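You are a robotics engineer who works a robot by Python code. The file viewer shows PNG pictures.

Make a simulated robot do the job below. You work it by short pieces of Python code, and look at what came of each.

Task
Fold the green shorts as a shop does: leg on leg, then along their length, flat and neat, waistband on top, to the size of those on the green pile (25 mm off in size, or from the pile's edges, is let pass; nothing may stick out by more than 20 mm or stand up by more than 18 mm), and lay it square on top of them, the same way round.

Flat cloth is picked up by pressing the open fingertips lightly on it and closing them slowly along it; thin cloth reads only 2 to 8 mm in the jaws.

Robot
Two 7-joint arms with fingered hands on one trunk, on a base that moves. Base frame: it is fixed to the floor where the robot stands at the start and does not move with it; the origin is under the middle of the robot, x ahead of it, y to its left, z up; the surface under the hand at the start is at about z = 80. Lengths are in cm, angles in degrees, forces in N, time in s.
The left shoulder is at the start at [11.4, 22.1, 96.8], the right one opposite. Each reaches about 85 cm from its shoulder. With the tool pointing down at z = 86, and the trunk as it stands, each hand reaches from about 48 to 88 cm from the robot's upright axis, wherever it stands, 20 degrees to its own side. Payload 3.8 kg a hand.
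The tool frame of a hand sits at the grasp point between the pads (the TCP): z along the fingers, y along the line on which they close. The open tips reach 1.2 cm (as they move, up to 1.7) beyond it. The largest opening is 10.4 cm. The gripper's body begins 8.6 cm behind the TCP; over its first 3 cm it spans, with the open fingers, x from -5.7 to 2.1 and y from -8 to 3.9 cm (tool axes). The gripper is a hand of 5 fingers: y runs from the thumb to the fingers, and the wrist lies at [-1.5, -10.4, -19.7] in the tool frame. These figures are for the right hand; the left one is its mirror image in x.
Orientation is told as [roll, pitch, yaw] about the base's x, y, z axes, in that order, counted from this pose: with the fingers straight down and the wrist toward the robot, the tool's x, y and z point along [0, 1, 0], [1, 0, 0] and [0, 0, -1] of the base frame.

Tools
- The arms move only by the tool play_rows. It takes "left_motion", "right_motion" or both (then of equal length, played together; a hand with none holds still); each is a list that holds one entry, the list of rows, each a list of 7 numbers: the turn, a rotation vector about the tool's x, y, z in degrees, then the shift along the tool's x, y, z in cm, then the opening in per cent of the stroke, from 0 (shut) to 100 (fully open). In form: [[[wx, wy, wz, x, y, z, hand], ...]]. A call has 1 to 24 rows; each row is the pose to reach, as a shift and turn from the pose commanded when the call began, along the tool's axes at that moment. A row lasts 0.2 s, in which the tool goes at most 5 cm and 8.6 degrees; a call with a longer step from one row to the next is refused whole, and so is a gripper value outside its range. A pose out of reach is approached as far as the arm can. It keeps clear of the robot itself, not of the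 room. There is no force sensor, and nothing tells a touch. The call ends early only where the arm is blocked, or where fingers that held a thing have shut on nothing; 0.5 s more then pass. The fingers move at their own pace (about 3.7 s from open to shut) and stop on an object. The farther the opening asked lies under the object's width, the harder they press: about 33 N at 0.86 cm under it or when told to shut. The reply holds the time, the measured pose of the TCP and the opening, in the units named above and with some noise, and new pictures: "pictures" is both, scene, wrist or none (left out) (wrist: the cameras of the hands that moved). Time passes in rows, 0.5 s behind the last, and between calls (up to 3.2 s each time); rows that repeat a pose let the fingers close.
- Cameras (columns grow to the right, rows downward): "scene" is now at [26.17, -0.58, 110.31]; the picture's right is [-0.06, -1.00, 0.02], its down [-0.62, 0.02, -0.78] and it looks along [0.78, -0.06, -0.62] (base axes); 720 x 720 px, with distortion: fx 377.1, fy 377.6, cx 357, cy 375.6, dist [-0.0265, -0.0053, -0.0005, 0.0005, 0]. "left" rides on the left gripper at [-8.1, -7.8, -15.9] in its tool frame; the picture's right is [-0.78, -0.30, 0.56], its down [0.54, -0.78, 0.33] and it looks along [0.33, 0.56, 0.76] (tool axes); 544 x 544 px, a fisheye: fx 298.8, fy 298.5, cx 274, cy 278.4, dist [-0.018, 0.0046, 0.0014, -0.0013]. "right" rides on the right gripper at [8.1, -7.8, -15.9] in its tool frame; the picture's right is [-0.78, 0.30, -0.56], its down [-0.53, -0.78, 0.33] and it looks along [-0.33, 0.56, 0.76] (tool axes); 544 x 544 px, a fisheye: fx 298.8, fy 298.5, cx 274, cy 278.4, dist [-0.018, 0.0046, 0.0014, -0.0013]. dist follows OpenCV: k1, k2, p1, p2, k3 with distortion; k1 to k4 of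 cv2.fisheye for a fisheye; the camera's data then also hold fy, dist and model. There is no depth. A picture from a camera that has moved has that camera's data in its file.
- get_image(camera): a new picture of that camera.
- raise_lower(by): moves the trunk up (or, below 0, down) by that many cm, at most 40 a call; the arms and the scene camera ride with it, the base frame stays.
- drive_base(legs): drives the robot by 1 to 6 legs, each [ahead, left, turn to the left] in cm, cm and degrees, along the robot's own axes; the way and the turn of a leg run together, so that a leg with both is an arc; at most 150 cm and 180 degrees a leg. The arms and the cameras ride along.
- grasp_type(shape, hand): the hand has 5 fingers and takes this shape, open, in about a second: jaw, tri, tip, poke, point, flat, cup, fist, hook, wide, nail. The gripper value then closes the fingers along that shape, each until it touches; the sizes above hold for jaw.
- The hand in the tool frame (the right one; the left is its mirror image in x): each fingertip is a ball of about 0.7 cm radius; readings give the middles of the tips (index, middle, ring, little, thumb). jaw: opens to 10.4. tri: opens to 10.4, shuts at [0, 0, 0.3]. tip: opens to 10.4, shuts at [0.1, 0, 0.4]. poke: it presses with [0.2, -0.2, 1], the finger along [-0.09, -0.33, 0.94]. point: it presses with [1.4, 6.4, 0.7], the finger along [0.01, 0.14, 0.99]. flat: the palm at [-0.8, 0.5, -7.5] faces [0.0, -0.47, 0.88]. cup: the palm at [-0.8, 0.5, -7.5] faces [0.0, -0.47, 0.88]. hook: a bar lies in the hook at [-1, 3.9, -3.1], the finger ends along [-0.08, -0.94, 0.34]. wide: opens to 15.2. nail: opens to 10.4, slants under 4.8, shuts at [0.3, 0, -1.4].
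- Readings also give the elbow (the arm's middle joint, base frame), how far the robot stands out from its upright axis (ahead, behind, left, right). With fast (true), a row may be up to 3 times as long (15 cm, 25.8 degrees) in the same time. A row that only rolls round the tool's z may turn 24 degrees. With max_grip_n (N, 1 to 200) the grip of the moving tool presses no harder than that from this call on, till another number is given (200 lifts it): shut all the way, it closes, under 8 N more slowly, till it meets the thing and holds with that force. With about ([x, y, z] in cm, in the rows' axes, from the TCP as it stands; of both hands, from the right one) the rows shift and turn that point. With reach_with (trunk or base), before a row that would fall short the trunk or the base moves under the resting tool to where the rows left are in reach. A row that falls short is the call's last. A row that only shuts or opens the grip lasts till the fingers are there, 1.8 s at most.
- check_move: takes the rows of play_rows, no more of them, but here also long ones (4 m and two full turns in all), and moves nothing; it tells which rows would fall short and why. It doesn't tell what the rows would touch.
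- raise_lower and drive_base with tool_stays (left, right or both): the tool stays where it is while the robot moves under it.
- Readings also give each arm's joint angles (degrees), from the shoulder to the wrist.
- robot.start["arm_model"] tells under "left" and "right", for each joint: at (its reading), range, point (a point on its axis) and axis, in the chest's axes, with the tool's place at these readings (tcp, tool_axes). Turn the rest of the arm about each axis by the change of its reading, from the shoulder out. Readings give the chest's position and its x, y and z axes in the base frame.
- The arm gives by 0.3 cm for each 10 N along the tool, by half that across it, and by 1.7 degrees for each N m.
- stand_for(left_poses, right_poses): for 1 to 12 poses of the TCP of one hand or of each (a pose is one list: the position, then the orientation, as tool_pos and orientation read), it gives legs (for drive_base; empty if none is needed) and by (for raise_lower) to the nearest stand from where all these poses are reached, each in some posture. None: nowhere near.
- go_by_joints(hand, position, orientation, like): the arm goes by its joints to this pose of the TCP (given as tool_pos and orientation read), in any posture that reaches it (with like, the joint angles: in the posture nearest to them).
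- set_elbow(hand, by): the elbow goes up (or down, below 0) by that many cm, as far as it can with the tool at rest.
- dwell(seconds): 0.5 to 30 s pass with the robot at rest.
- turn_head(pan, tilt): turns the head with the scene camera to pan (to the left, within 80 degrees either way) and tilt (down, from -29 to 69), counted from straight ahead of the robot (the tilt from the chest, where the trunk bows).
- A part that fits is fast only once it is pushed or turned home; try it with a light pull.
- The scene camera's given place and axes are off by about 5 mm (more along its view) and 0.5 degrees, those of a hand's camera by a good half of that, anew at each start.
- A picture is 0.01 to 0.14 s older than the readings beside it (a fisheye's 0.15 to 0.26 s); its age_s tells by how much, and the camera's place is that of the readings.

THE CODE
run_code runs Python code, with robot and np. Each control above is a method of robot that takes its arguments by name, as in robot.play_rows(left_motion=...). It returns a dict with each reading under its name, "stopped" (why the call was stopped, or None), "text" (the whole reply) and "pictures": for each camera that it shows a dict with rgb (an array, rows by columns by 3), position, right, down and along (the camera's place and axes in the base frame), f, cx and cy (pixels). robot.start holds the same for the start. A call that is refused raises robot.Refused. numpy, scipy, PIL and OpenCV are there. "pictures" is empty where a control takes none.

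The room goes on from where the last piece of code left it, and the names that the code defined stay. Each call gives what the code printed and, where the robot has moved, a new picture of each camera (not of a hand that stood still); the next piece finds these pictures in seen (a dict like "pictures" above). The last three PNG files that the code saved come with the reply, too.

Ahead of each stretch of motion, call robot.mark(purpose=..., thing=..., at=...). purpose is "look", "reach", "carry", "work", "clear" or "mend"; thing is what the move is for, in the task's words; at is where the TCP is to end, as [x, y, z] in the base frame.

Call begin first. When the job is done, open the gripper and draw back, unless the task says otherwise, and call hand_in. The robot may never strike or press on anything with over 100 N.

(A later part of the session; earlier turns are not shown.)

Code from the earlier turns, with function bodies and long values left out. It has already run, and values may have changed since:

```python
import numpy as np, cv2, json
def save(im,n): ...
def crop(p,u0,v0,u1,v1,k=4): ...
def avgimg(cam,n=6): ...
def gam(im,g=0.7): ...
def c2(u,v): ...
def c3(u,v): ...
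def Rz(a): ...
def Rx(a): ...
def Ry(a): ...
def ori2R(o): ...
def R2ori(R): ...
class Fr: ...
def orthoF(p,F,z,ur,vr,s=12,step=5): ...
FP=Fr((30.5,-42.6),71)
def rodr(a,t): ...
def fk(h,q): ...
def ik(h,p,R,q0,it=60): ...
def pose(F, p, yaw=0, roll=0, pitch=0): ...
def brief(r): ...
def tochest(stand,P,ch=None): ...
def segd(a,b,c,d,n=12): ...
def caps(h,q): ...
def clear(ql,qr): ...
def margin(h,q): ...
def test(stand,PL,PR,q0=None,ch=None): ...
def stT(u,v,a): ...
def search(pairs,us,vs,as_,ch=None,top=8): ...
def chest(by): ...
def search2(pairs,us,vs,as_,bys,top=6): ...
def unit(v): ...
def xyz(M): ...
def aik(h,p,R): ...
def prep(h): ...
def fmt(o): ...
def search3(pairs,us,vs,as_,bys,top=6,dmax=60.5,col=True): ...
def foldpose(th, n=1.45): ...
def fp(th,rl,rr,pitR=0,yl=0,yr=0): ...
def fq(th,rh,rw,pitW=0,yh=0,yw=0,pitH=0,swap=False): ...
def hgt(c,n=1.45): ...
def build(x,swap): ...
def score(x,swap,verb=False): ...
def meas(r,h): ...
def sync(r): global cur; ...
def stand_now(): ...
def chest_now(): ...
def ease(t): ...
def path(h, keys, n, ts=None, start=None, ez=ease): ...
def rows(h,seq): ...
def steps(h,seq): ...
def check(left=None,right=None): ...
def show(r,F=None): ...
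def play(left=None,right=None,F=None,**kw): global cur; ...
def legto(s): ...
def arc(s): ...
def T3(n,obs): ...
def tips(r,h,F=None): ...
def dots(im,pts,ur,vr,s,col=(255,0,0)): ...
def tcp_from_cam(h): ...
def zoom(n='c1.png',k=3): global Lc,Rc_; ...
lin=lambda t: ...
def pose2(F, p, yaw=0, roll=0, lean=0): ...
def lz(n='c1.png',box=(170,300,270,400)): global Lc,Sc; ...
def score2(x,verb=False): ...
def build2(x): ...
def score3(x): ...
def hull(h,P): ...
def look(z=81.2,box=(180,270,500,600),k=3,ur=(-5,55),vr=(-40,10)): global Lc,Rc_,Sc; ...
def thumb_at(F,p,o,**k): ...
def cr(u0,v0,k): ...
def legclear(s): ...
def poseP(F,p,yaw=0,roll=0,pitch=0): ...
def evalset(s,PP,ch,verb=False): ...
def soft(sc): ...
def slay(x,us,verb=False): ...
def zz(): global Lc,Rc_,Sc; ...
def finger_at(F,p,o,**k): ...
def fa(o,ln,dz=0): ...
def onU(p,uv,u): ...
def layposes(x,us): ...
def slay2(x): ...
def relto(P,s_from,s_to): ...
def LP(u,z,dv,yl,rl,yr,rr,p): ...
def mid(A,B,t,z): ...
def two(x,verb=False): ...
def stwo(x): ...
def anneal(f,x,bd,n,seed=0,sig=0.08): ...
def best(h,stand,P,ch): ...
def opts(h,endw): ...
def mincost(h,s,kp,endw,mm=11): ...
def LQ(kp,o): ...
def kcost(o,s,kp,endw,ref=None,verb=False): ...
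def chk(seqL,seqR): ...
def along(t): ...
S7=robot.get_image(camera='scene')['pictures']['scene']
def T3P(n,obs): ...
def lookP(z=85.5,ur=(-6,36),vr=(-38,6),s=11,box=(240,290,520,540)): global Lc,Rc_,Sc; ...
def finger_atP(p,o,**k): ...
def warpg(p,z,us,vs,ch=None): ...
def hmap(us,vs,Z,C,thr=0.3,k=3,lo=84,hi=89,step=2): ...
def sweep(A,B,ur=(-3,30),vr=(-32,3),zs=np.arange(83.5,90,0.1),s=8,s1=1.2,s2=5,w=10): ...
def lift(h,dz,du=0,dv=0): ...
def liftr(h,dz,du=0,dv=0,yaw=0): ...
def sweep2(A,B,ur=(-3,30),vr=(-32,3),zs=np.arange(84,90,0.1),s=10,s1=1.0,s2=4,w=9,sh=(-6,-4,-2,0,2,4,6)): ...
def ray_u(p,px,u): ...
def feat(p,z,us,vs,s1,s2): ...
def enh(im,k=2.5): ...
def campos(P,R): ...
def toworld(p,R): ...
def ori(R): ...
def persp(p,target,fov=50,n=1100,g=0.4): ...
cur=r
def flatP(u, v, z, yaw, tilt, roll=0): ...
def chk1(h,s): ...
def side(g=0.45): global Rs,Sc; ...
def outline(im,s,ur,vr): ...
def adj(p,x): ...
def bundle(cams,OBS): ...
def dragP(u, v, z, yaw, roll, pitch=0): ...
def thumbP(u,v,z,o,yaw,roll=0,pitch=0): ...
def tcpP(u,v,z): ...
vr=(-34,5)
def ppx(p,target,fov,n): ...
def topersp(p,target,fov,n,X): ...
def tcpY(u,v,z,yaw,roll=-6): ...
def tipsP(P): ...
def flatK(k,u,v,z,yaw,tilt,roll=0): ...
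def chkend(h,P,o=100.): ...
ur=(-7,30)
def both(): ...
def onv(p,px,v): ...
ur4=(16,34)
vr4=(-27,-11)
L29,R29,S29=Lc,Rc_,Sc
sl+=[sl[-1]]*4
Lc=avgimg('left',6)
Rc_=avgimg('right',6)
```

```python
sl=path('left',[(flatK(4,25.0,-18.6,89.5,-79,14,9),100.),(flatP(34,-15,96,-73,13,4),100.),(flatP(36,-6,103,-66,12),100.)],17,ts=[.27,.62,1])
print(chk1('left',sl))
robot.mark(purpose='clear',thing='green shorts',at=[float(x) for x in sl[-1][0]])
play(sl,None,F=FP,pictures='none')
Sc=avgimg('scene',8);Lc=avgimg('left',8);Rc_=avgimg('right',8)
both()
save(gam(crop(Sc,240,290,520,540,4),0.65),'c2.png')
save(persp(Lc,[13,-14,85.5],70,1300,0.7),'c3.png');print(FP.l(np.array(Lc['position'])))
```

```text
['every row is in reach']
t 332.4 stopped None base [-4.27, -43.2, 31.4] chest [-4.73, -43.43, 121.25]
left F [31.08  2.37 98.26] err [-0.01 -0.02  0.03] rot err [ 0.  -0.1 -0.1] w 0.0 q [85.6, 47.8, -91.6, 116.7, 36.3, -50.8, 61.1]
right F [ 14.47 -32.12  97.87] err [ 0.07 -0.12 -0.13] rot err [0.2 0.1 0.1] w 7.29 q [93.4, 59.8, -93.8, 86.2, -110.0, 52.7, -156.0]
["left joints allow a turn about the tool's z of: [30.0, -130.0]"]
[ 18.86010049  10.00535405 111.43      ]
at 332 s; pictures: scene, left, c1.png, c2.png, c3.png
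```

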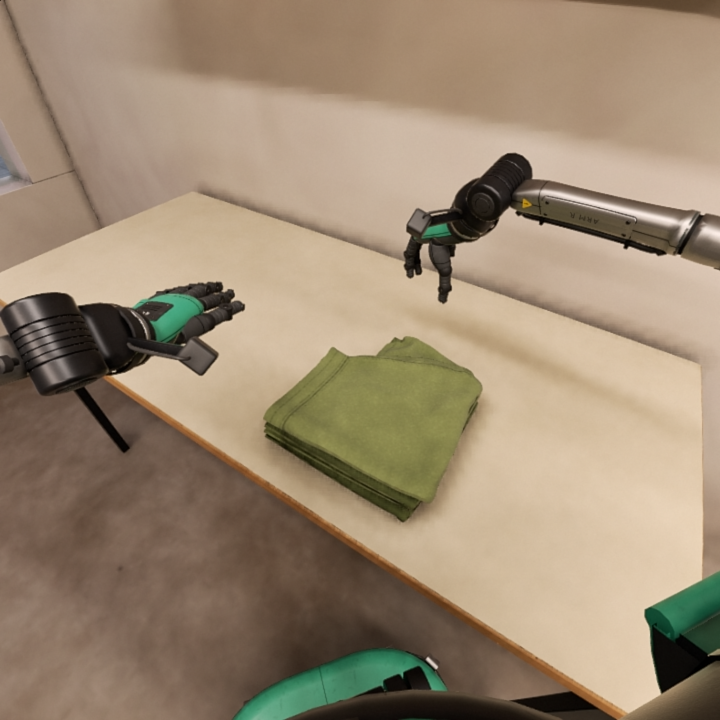

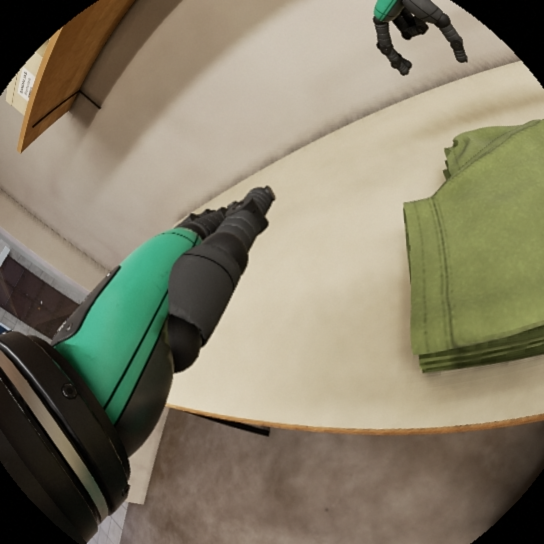

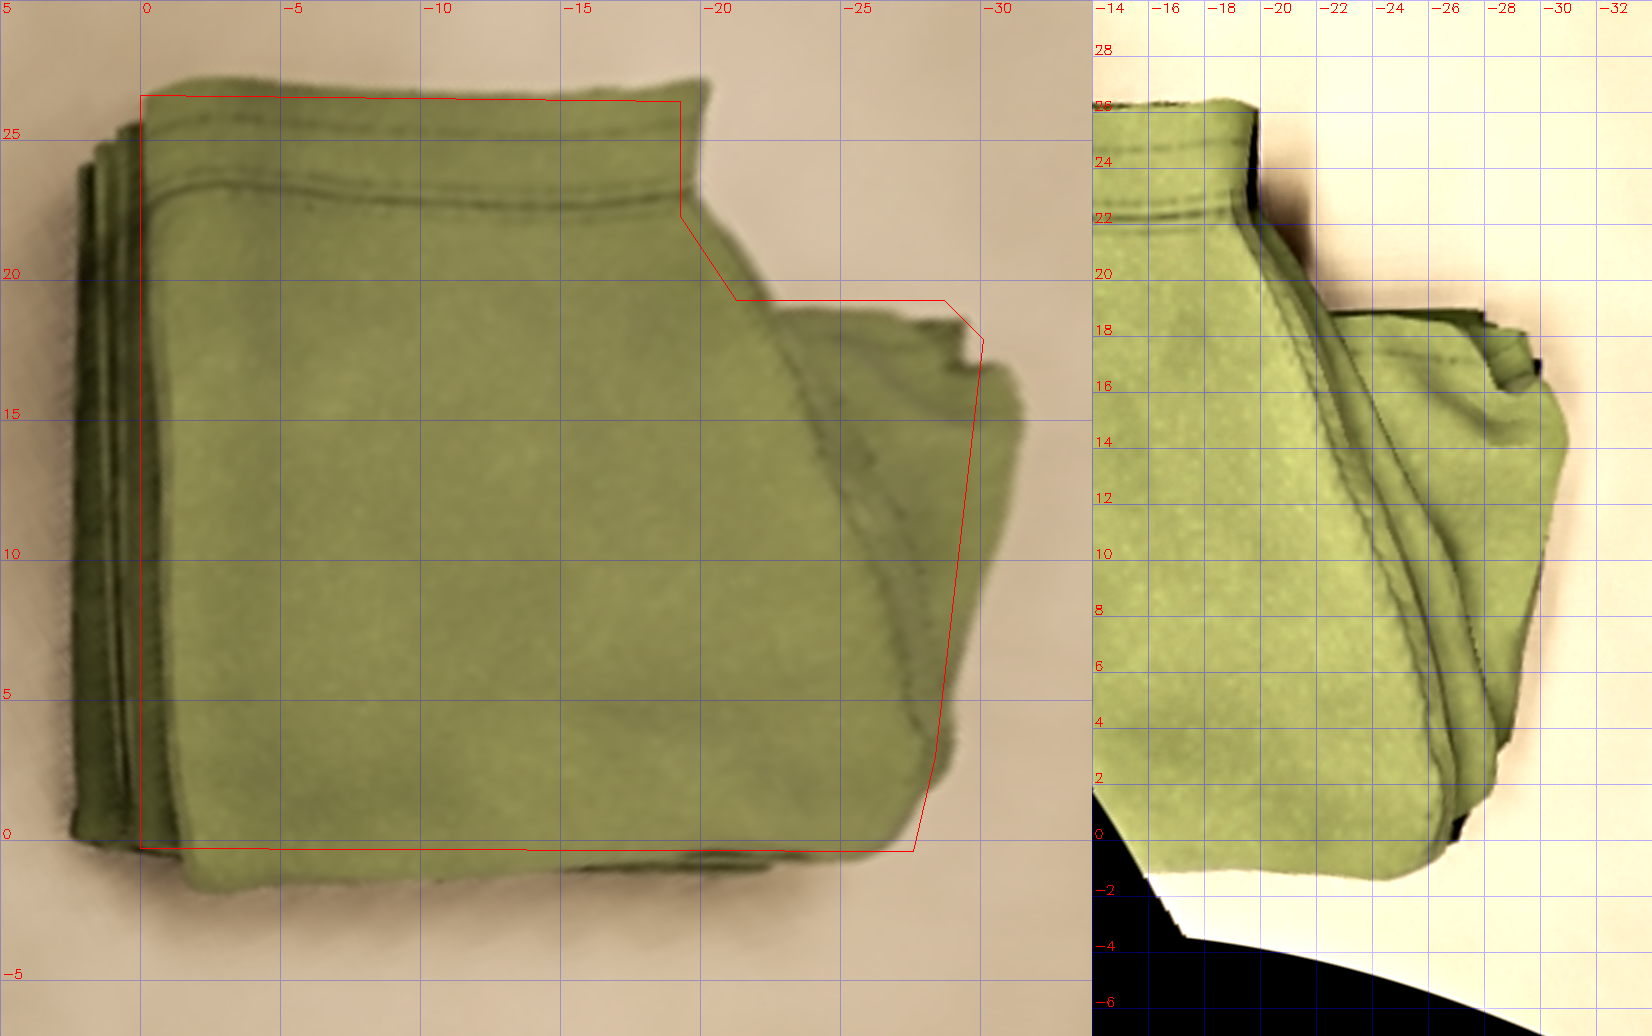

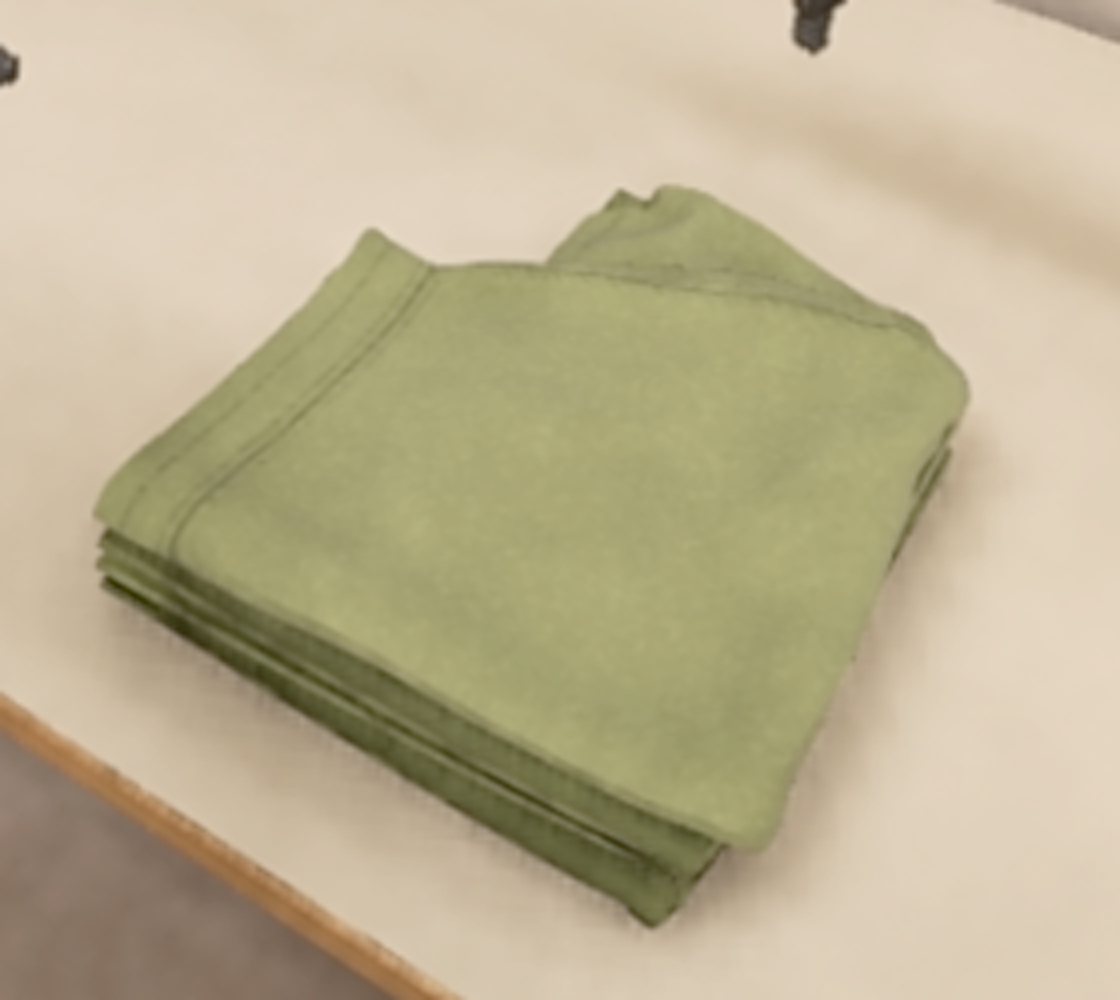

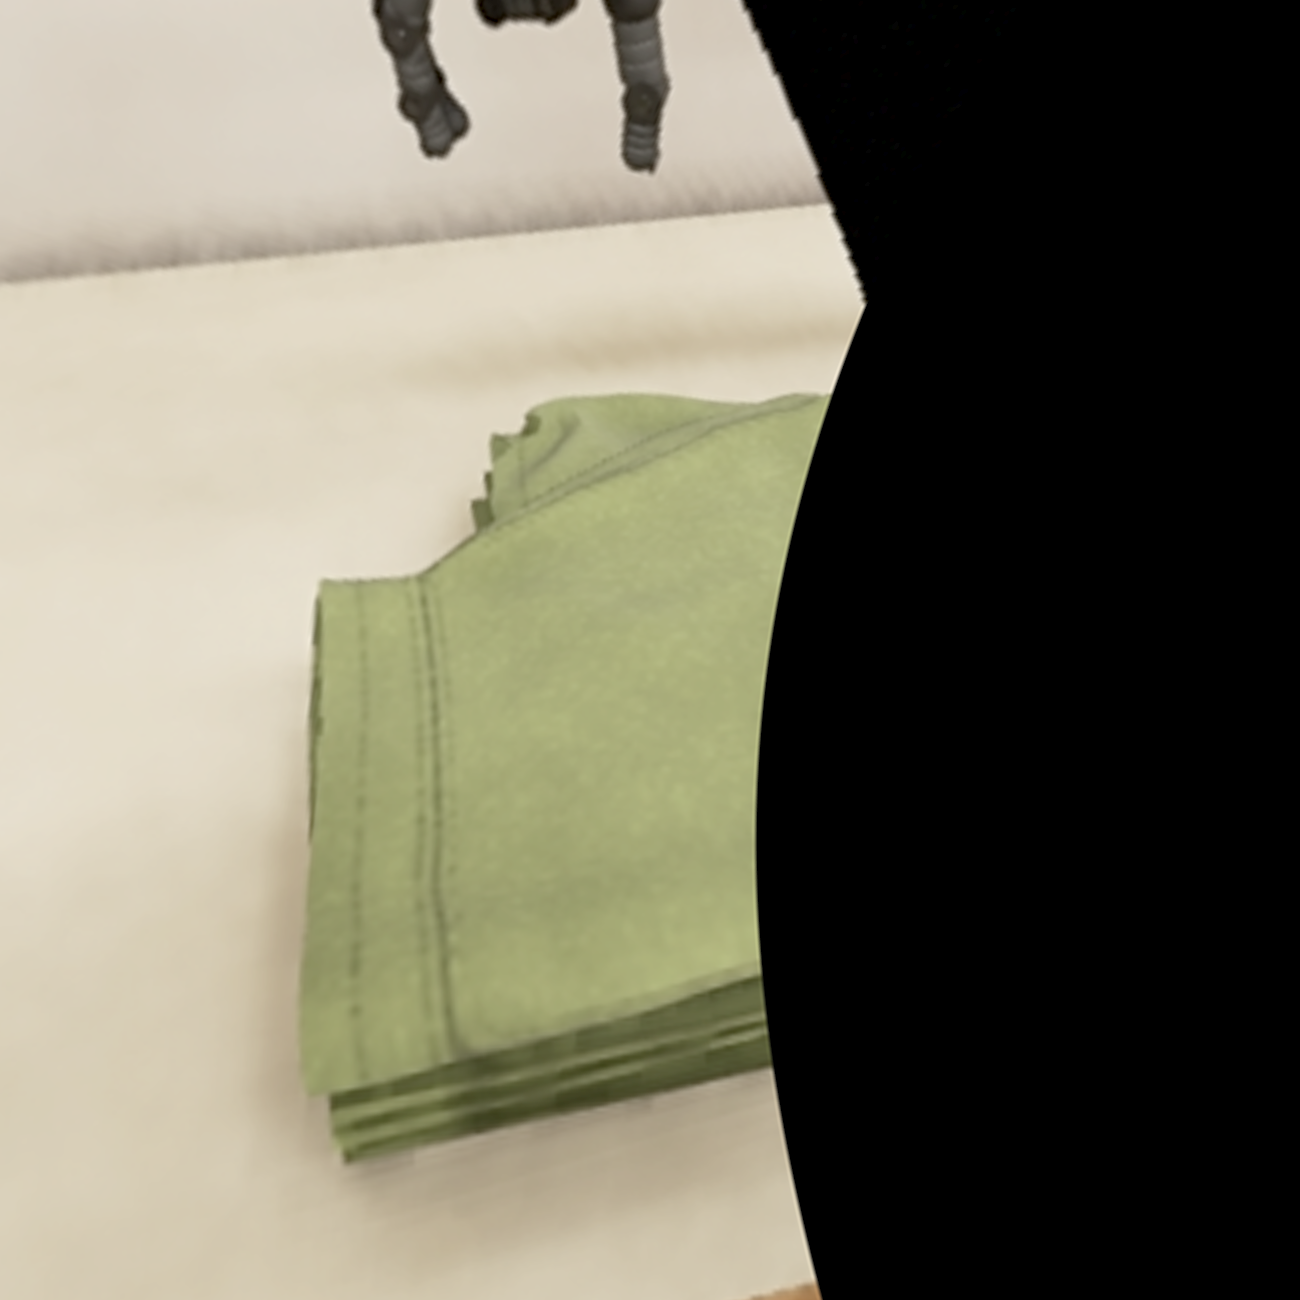

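```python
L30,R30,S30=Lc,Rc_,Sc
save(np.hstack([enh(orthoF(Lc,FP,z,(16,30),(-24,4),s=28,step=1),1.4) for z in (85.7,84.0)]),'c1.png')
us,vs,Z,C=sweep2(Lc,Sc,ur=(8,28),vr=(-31,1),zs=np.arange(84,89,0.1),s1=1.5,s2=6,w=11)
save(hmap(us,vs,Z,C),'c2.png')
us,vs,Z,C=sweep2(Rc_,Sc,ur=(-2,28),vr=(-31,-12),zs=np.arange(84,89,0.1),s1=1.5,s2=6,w=11)
save(hmap(us,vs,Z,C),'c3.png')
```

```text
shift scores [0.345 0.384 0.369 0.337 0.316 0.297 0.273]
shift scores [0.258 0.275 0.323 0.424 0.509 0.484 0.389]
at 332 s; pictures: c1.png, c2.png, c3.png
```

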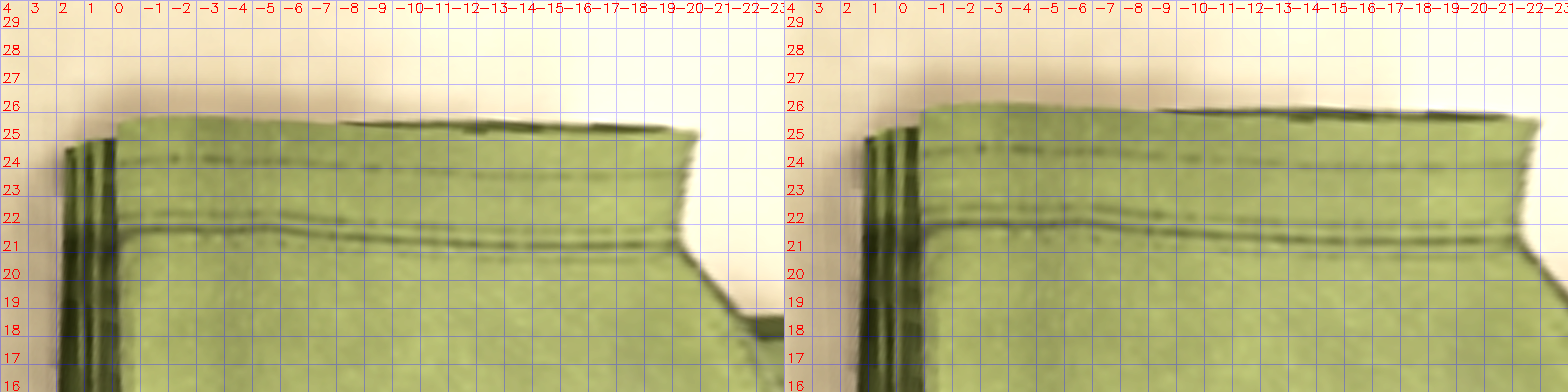

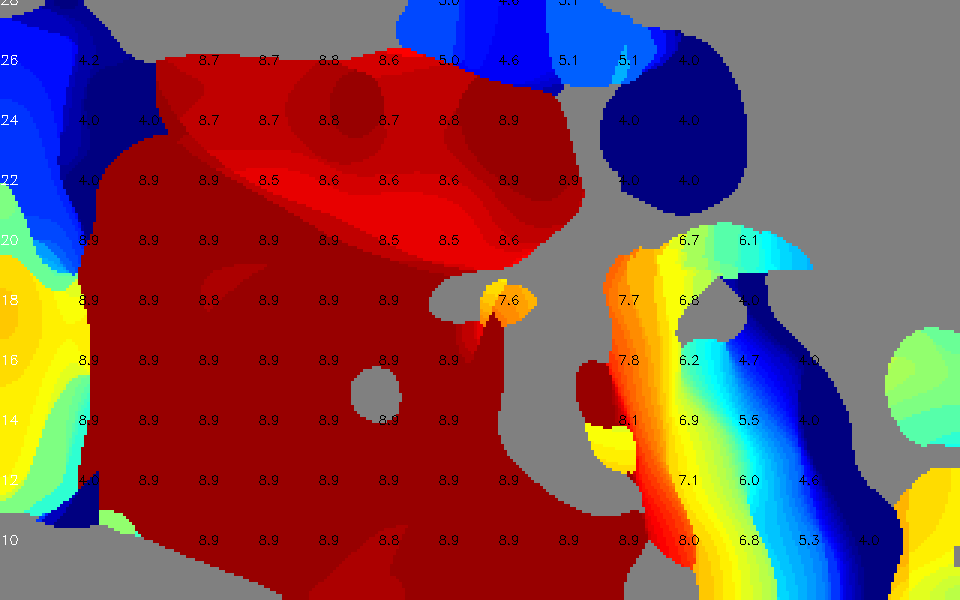

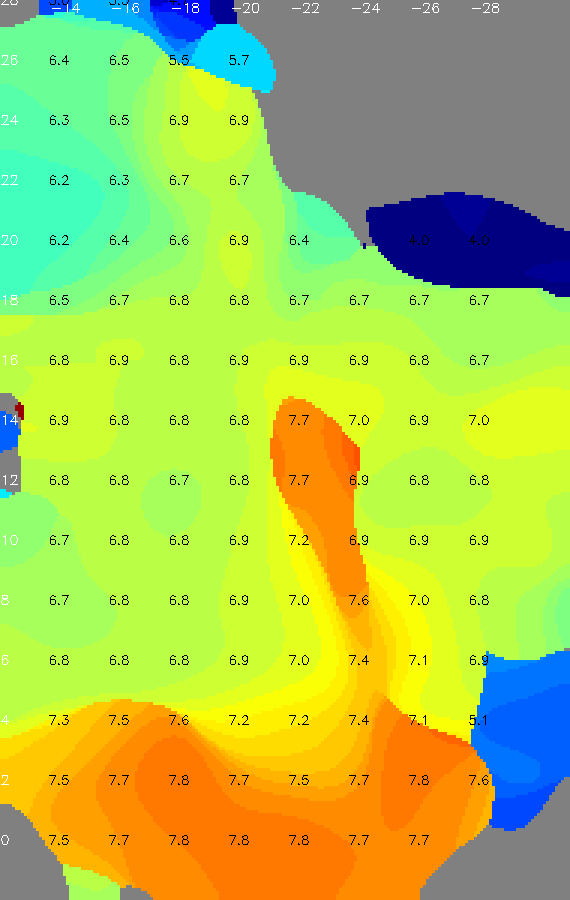

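```python
sr=path('right',[(tcpY(3,-34,102,-34),100.)],10)
c=chk1('right',sr);print(c)
if c==['every row is in reach']:
    robot.mark(purpose='clear',thing='green shorts',at=[float(x) for x in sr[-1][0]])
    play(None,sr,F=FP,pictures='none')
    Sc=avgimg('scene',8);Rc_=avgimg('right',8)
    save(np.hstack([outline(orthoF(Sc,FP,86.0,ur,vr,s=22),22,ur,vr),enh(orthoF(Rc_,FP,86.3,ur,(-34,-10),s=22,step=2),1.4)]),'c1.png')
    save(np.hstack([gam(crop(q,240,290,520,540,3),0.65) for q in (S7,Sc)]),'c2.png')
```

```text
['every row is in reach']
t 335.5 stopped None base [-4.27, -43.2, 31.4] chest [-4.75, -43.42, 121.25]
left F [31.05  2.36 98.26] err [-0.04 -0.03  0.03] rot err [ 0.  -0.  -0.1] w 0.0 q [85.6, 47.8, -91.6, 116.7, 36.3, -50.9, 61.1]
right F [  3.11 -34.03 101.97] err [ 0.11 -0.03 -0.03] rot err [ 0.  -0.1  0.2] w 10.32 q [95.8, 79.5, -90.1, 98.5, -104.7, 56.3, -164.4]
["right joints allow a turn about the tool's z of: [170.0, 0.0]"]
at 336 s; pictures: scene, right, c1.png, c2.png
```

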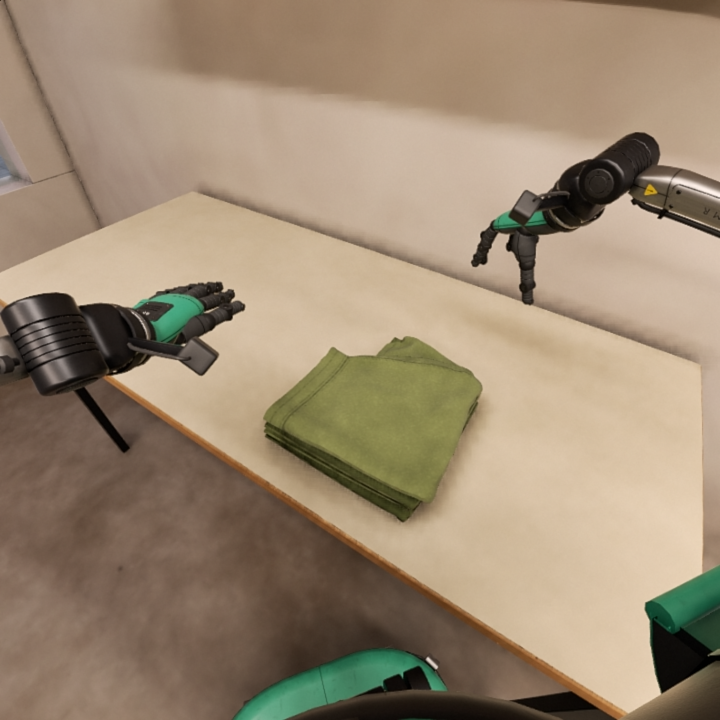

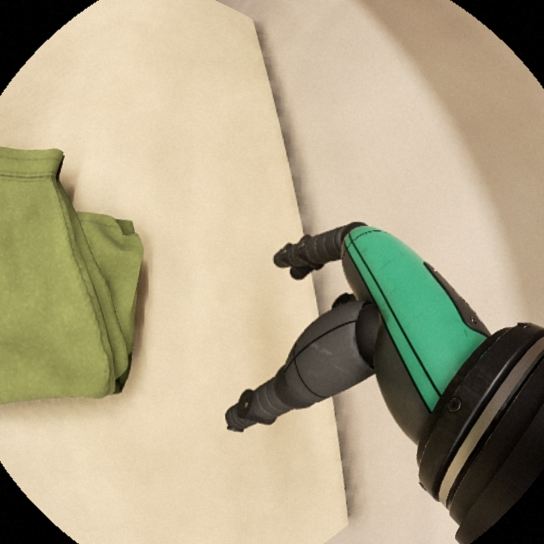

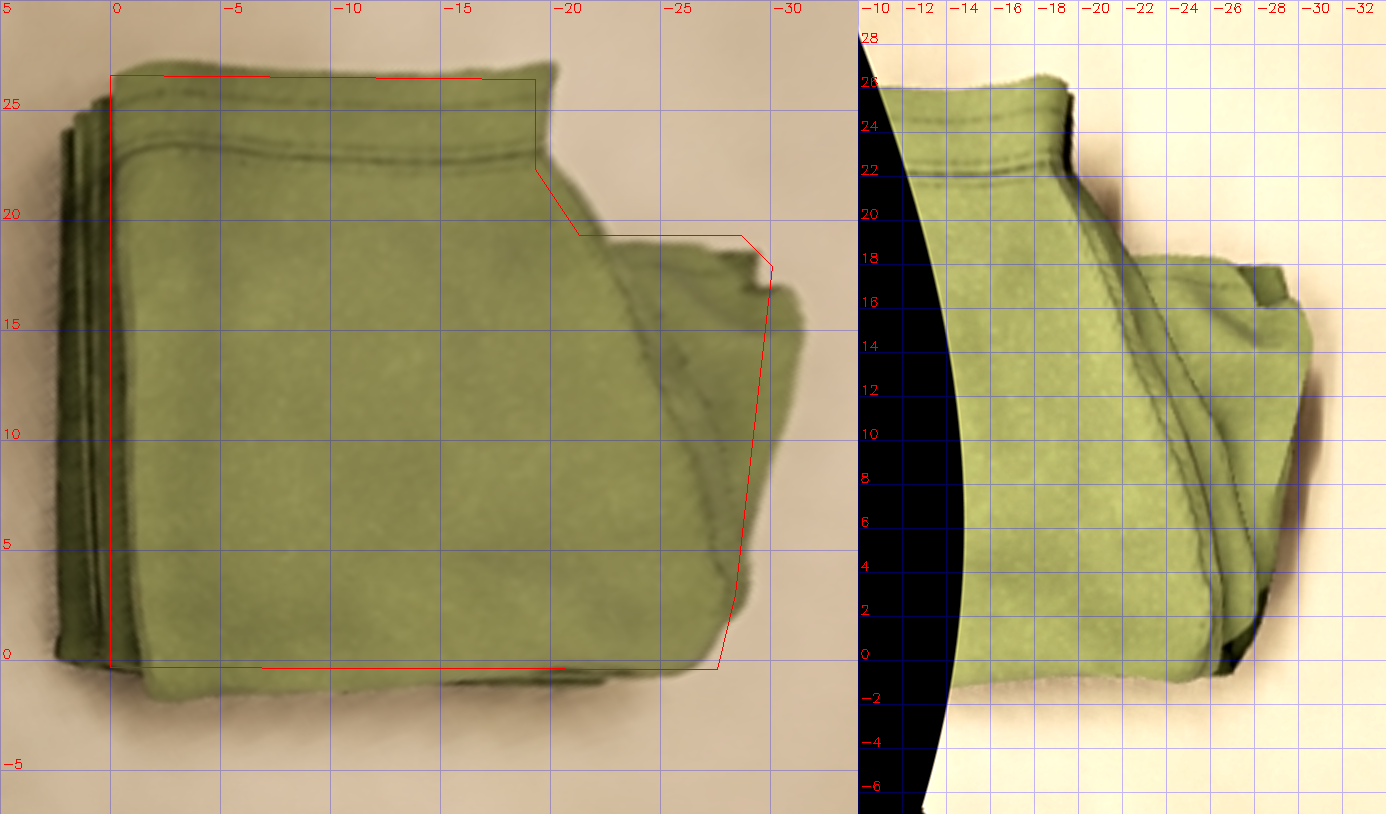

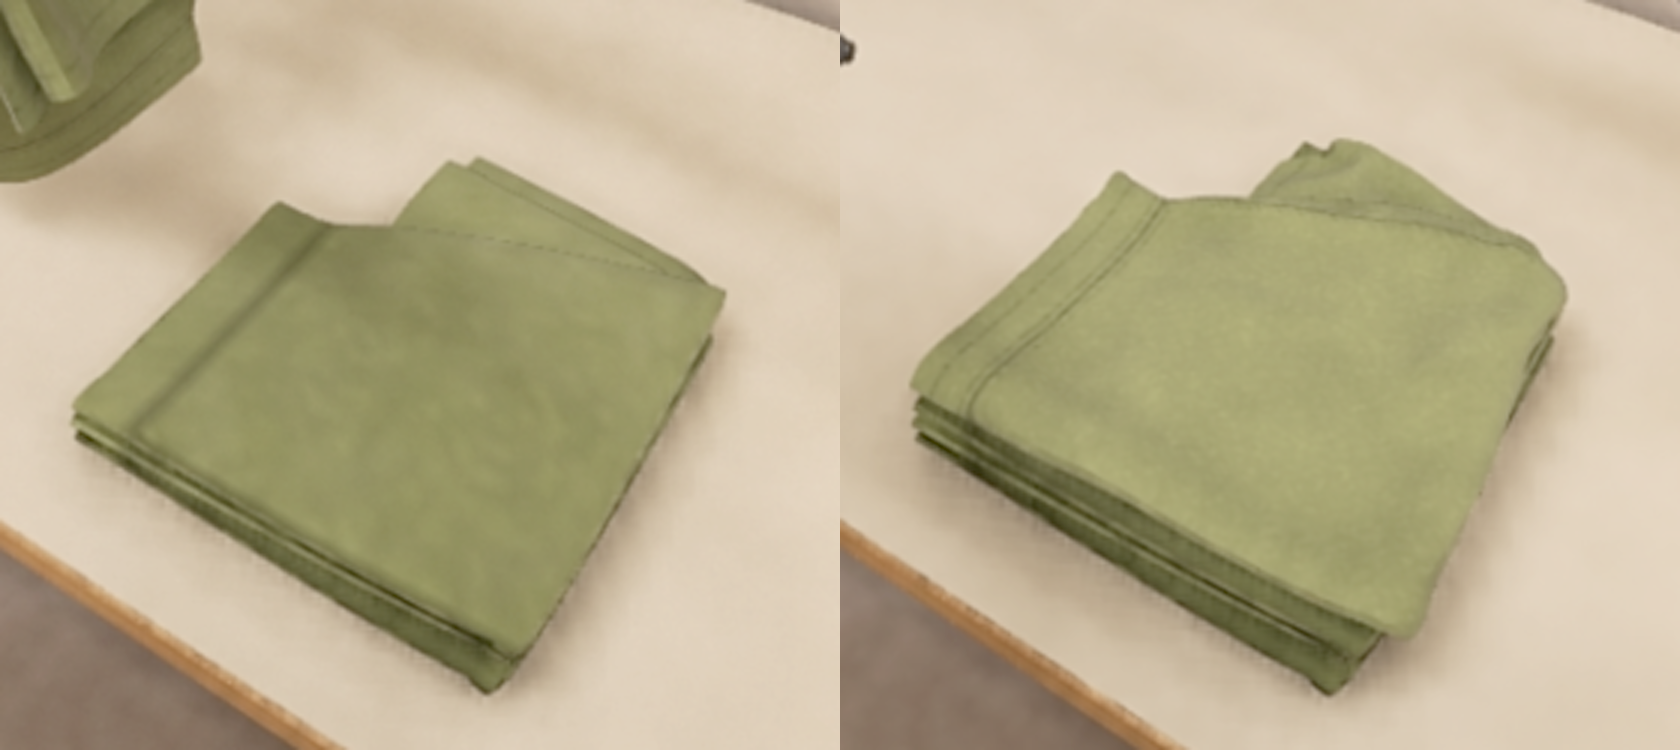

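Request:
hand_in()

```text
Handed in.
```

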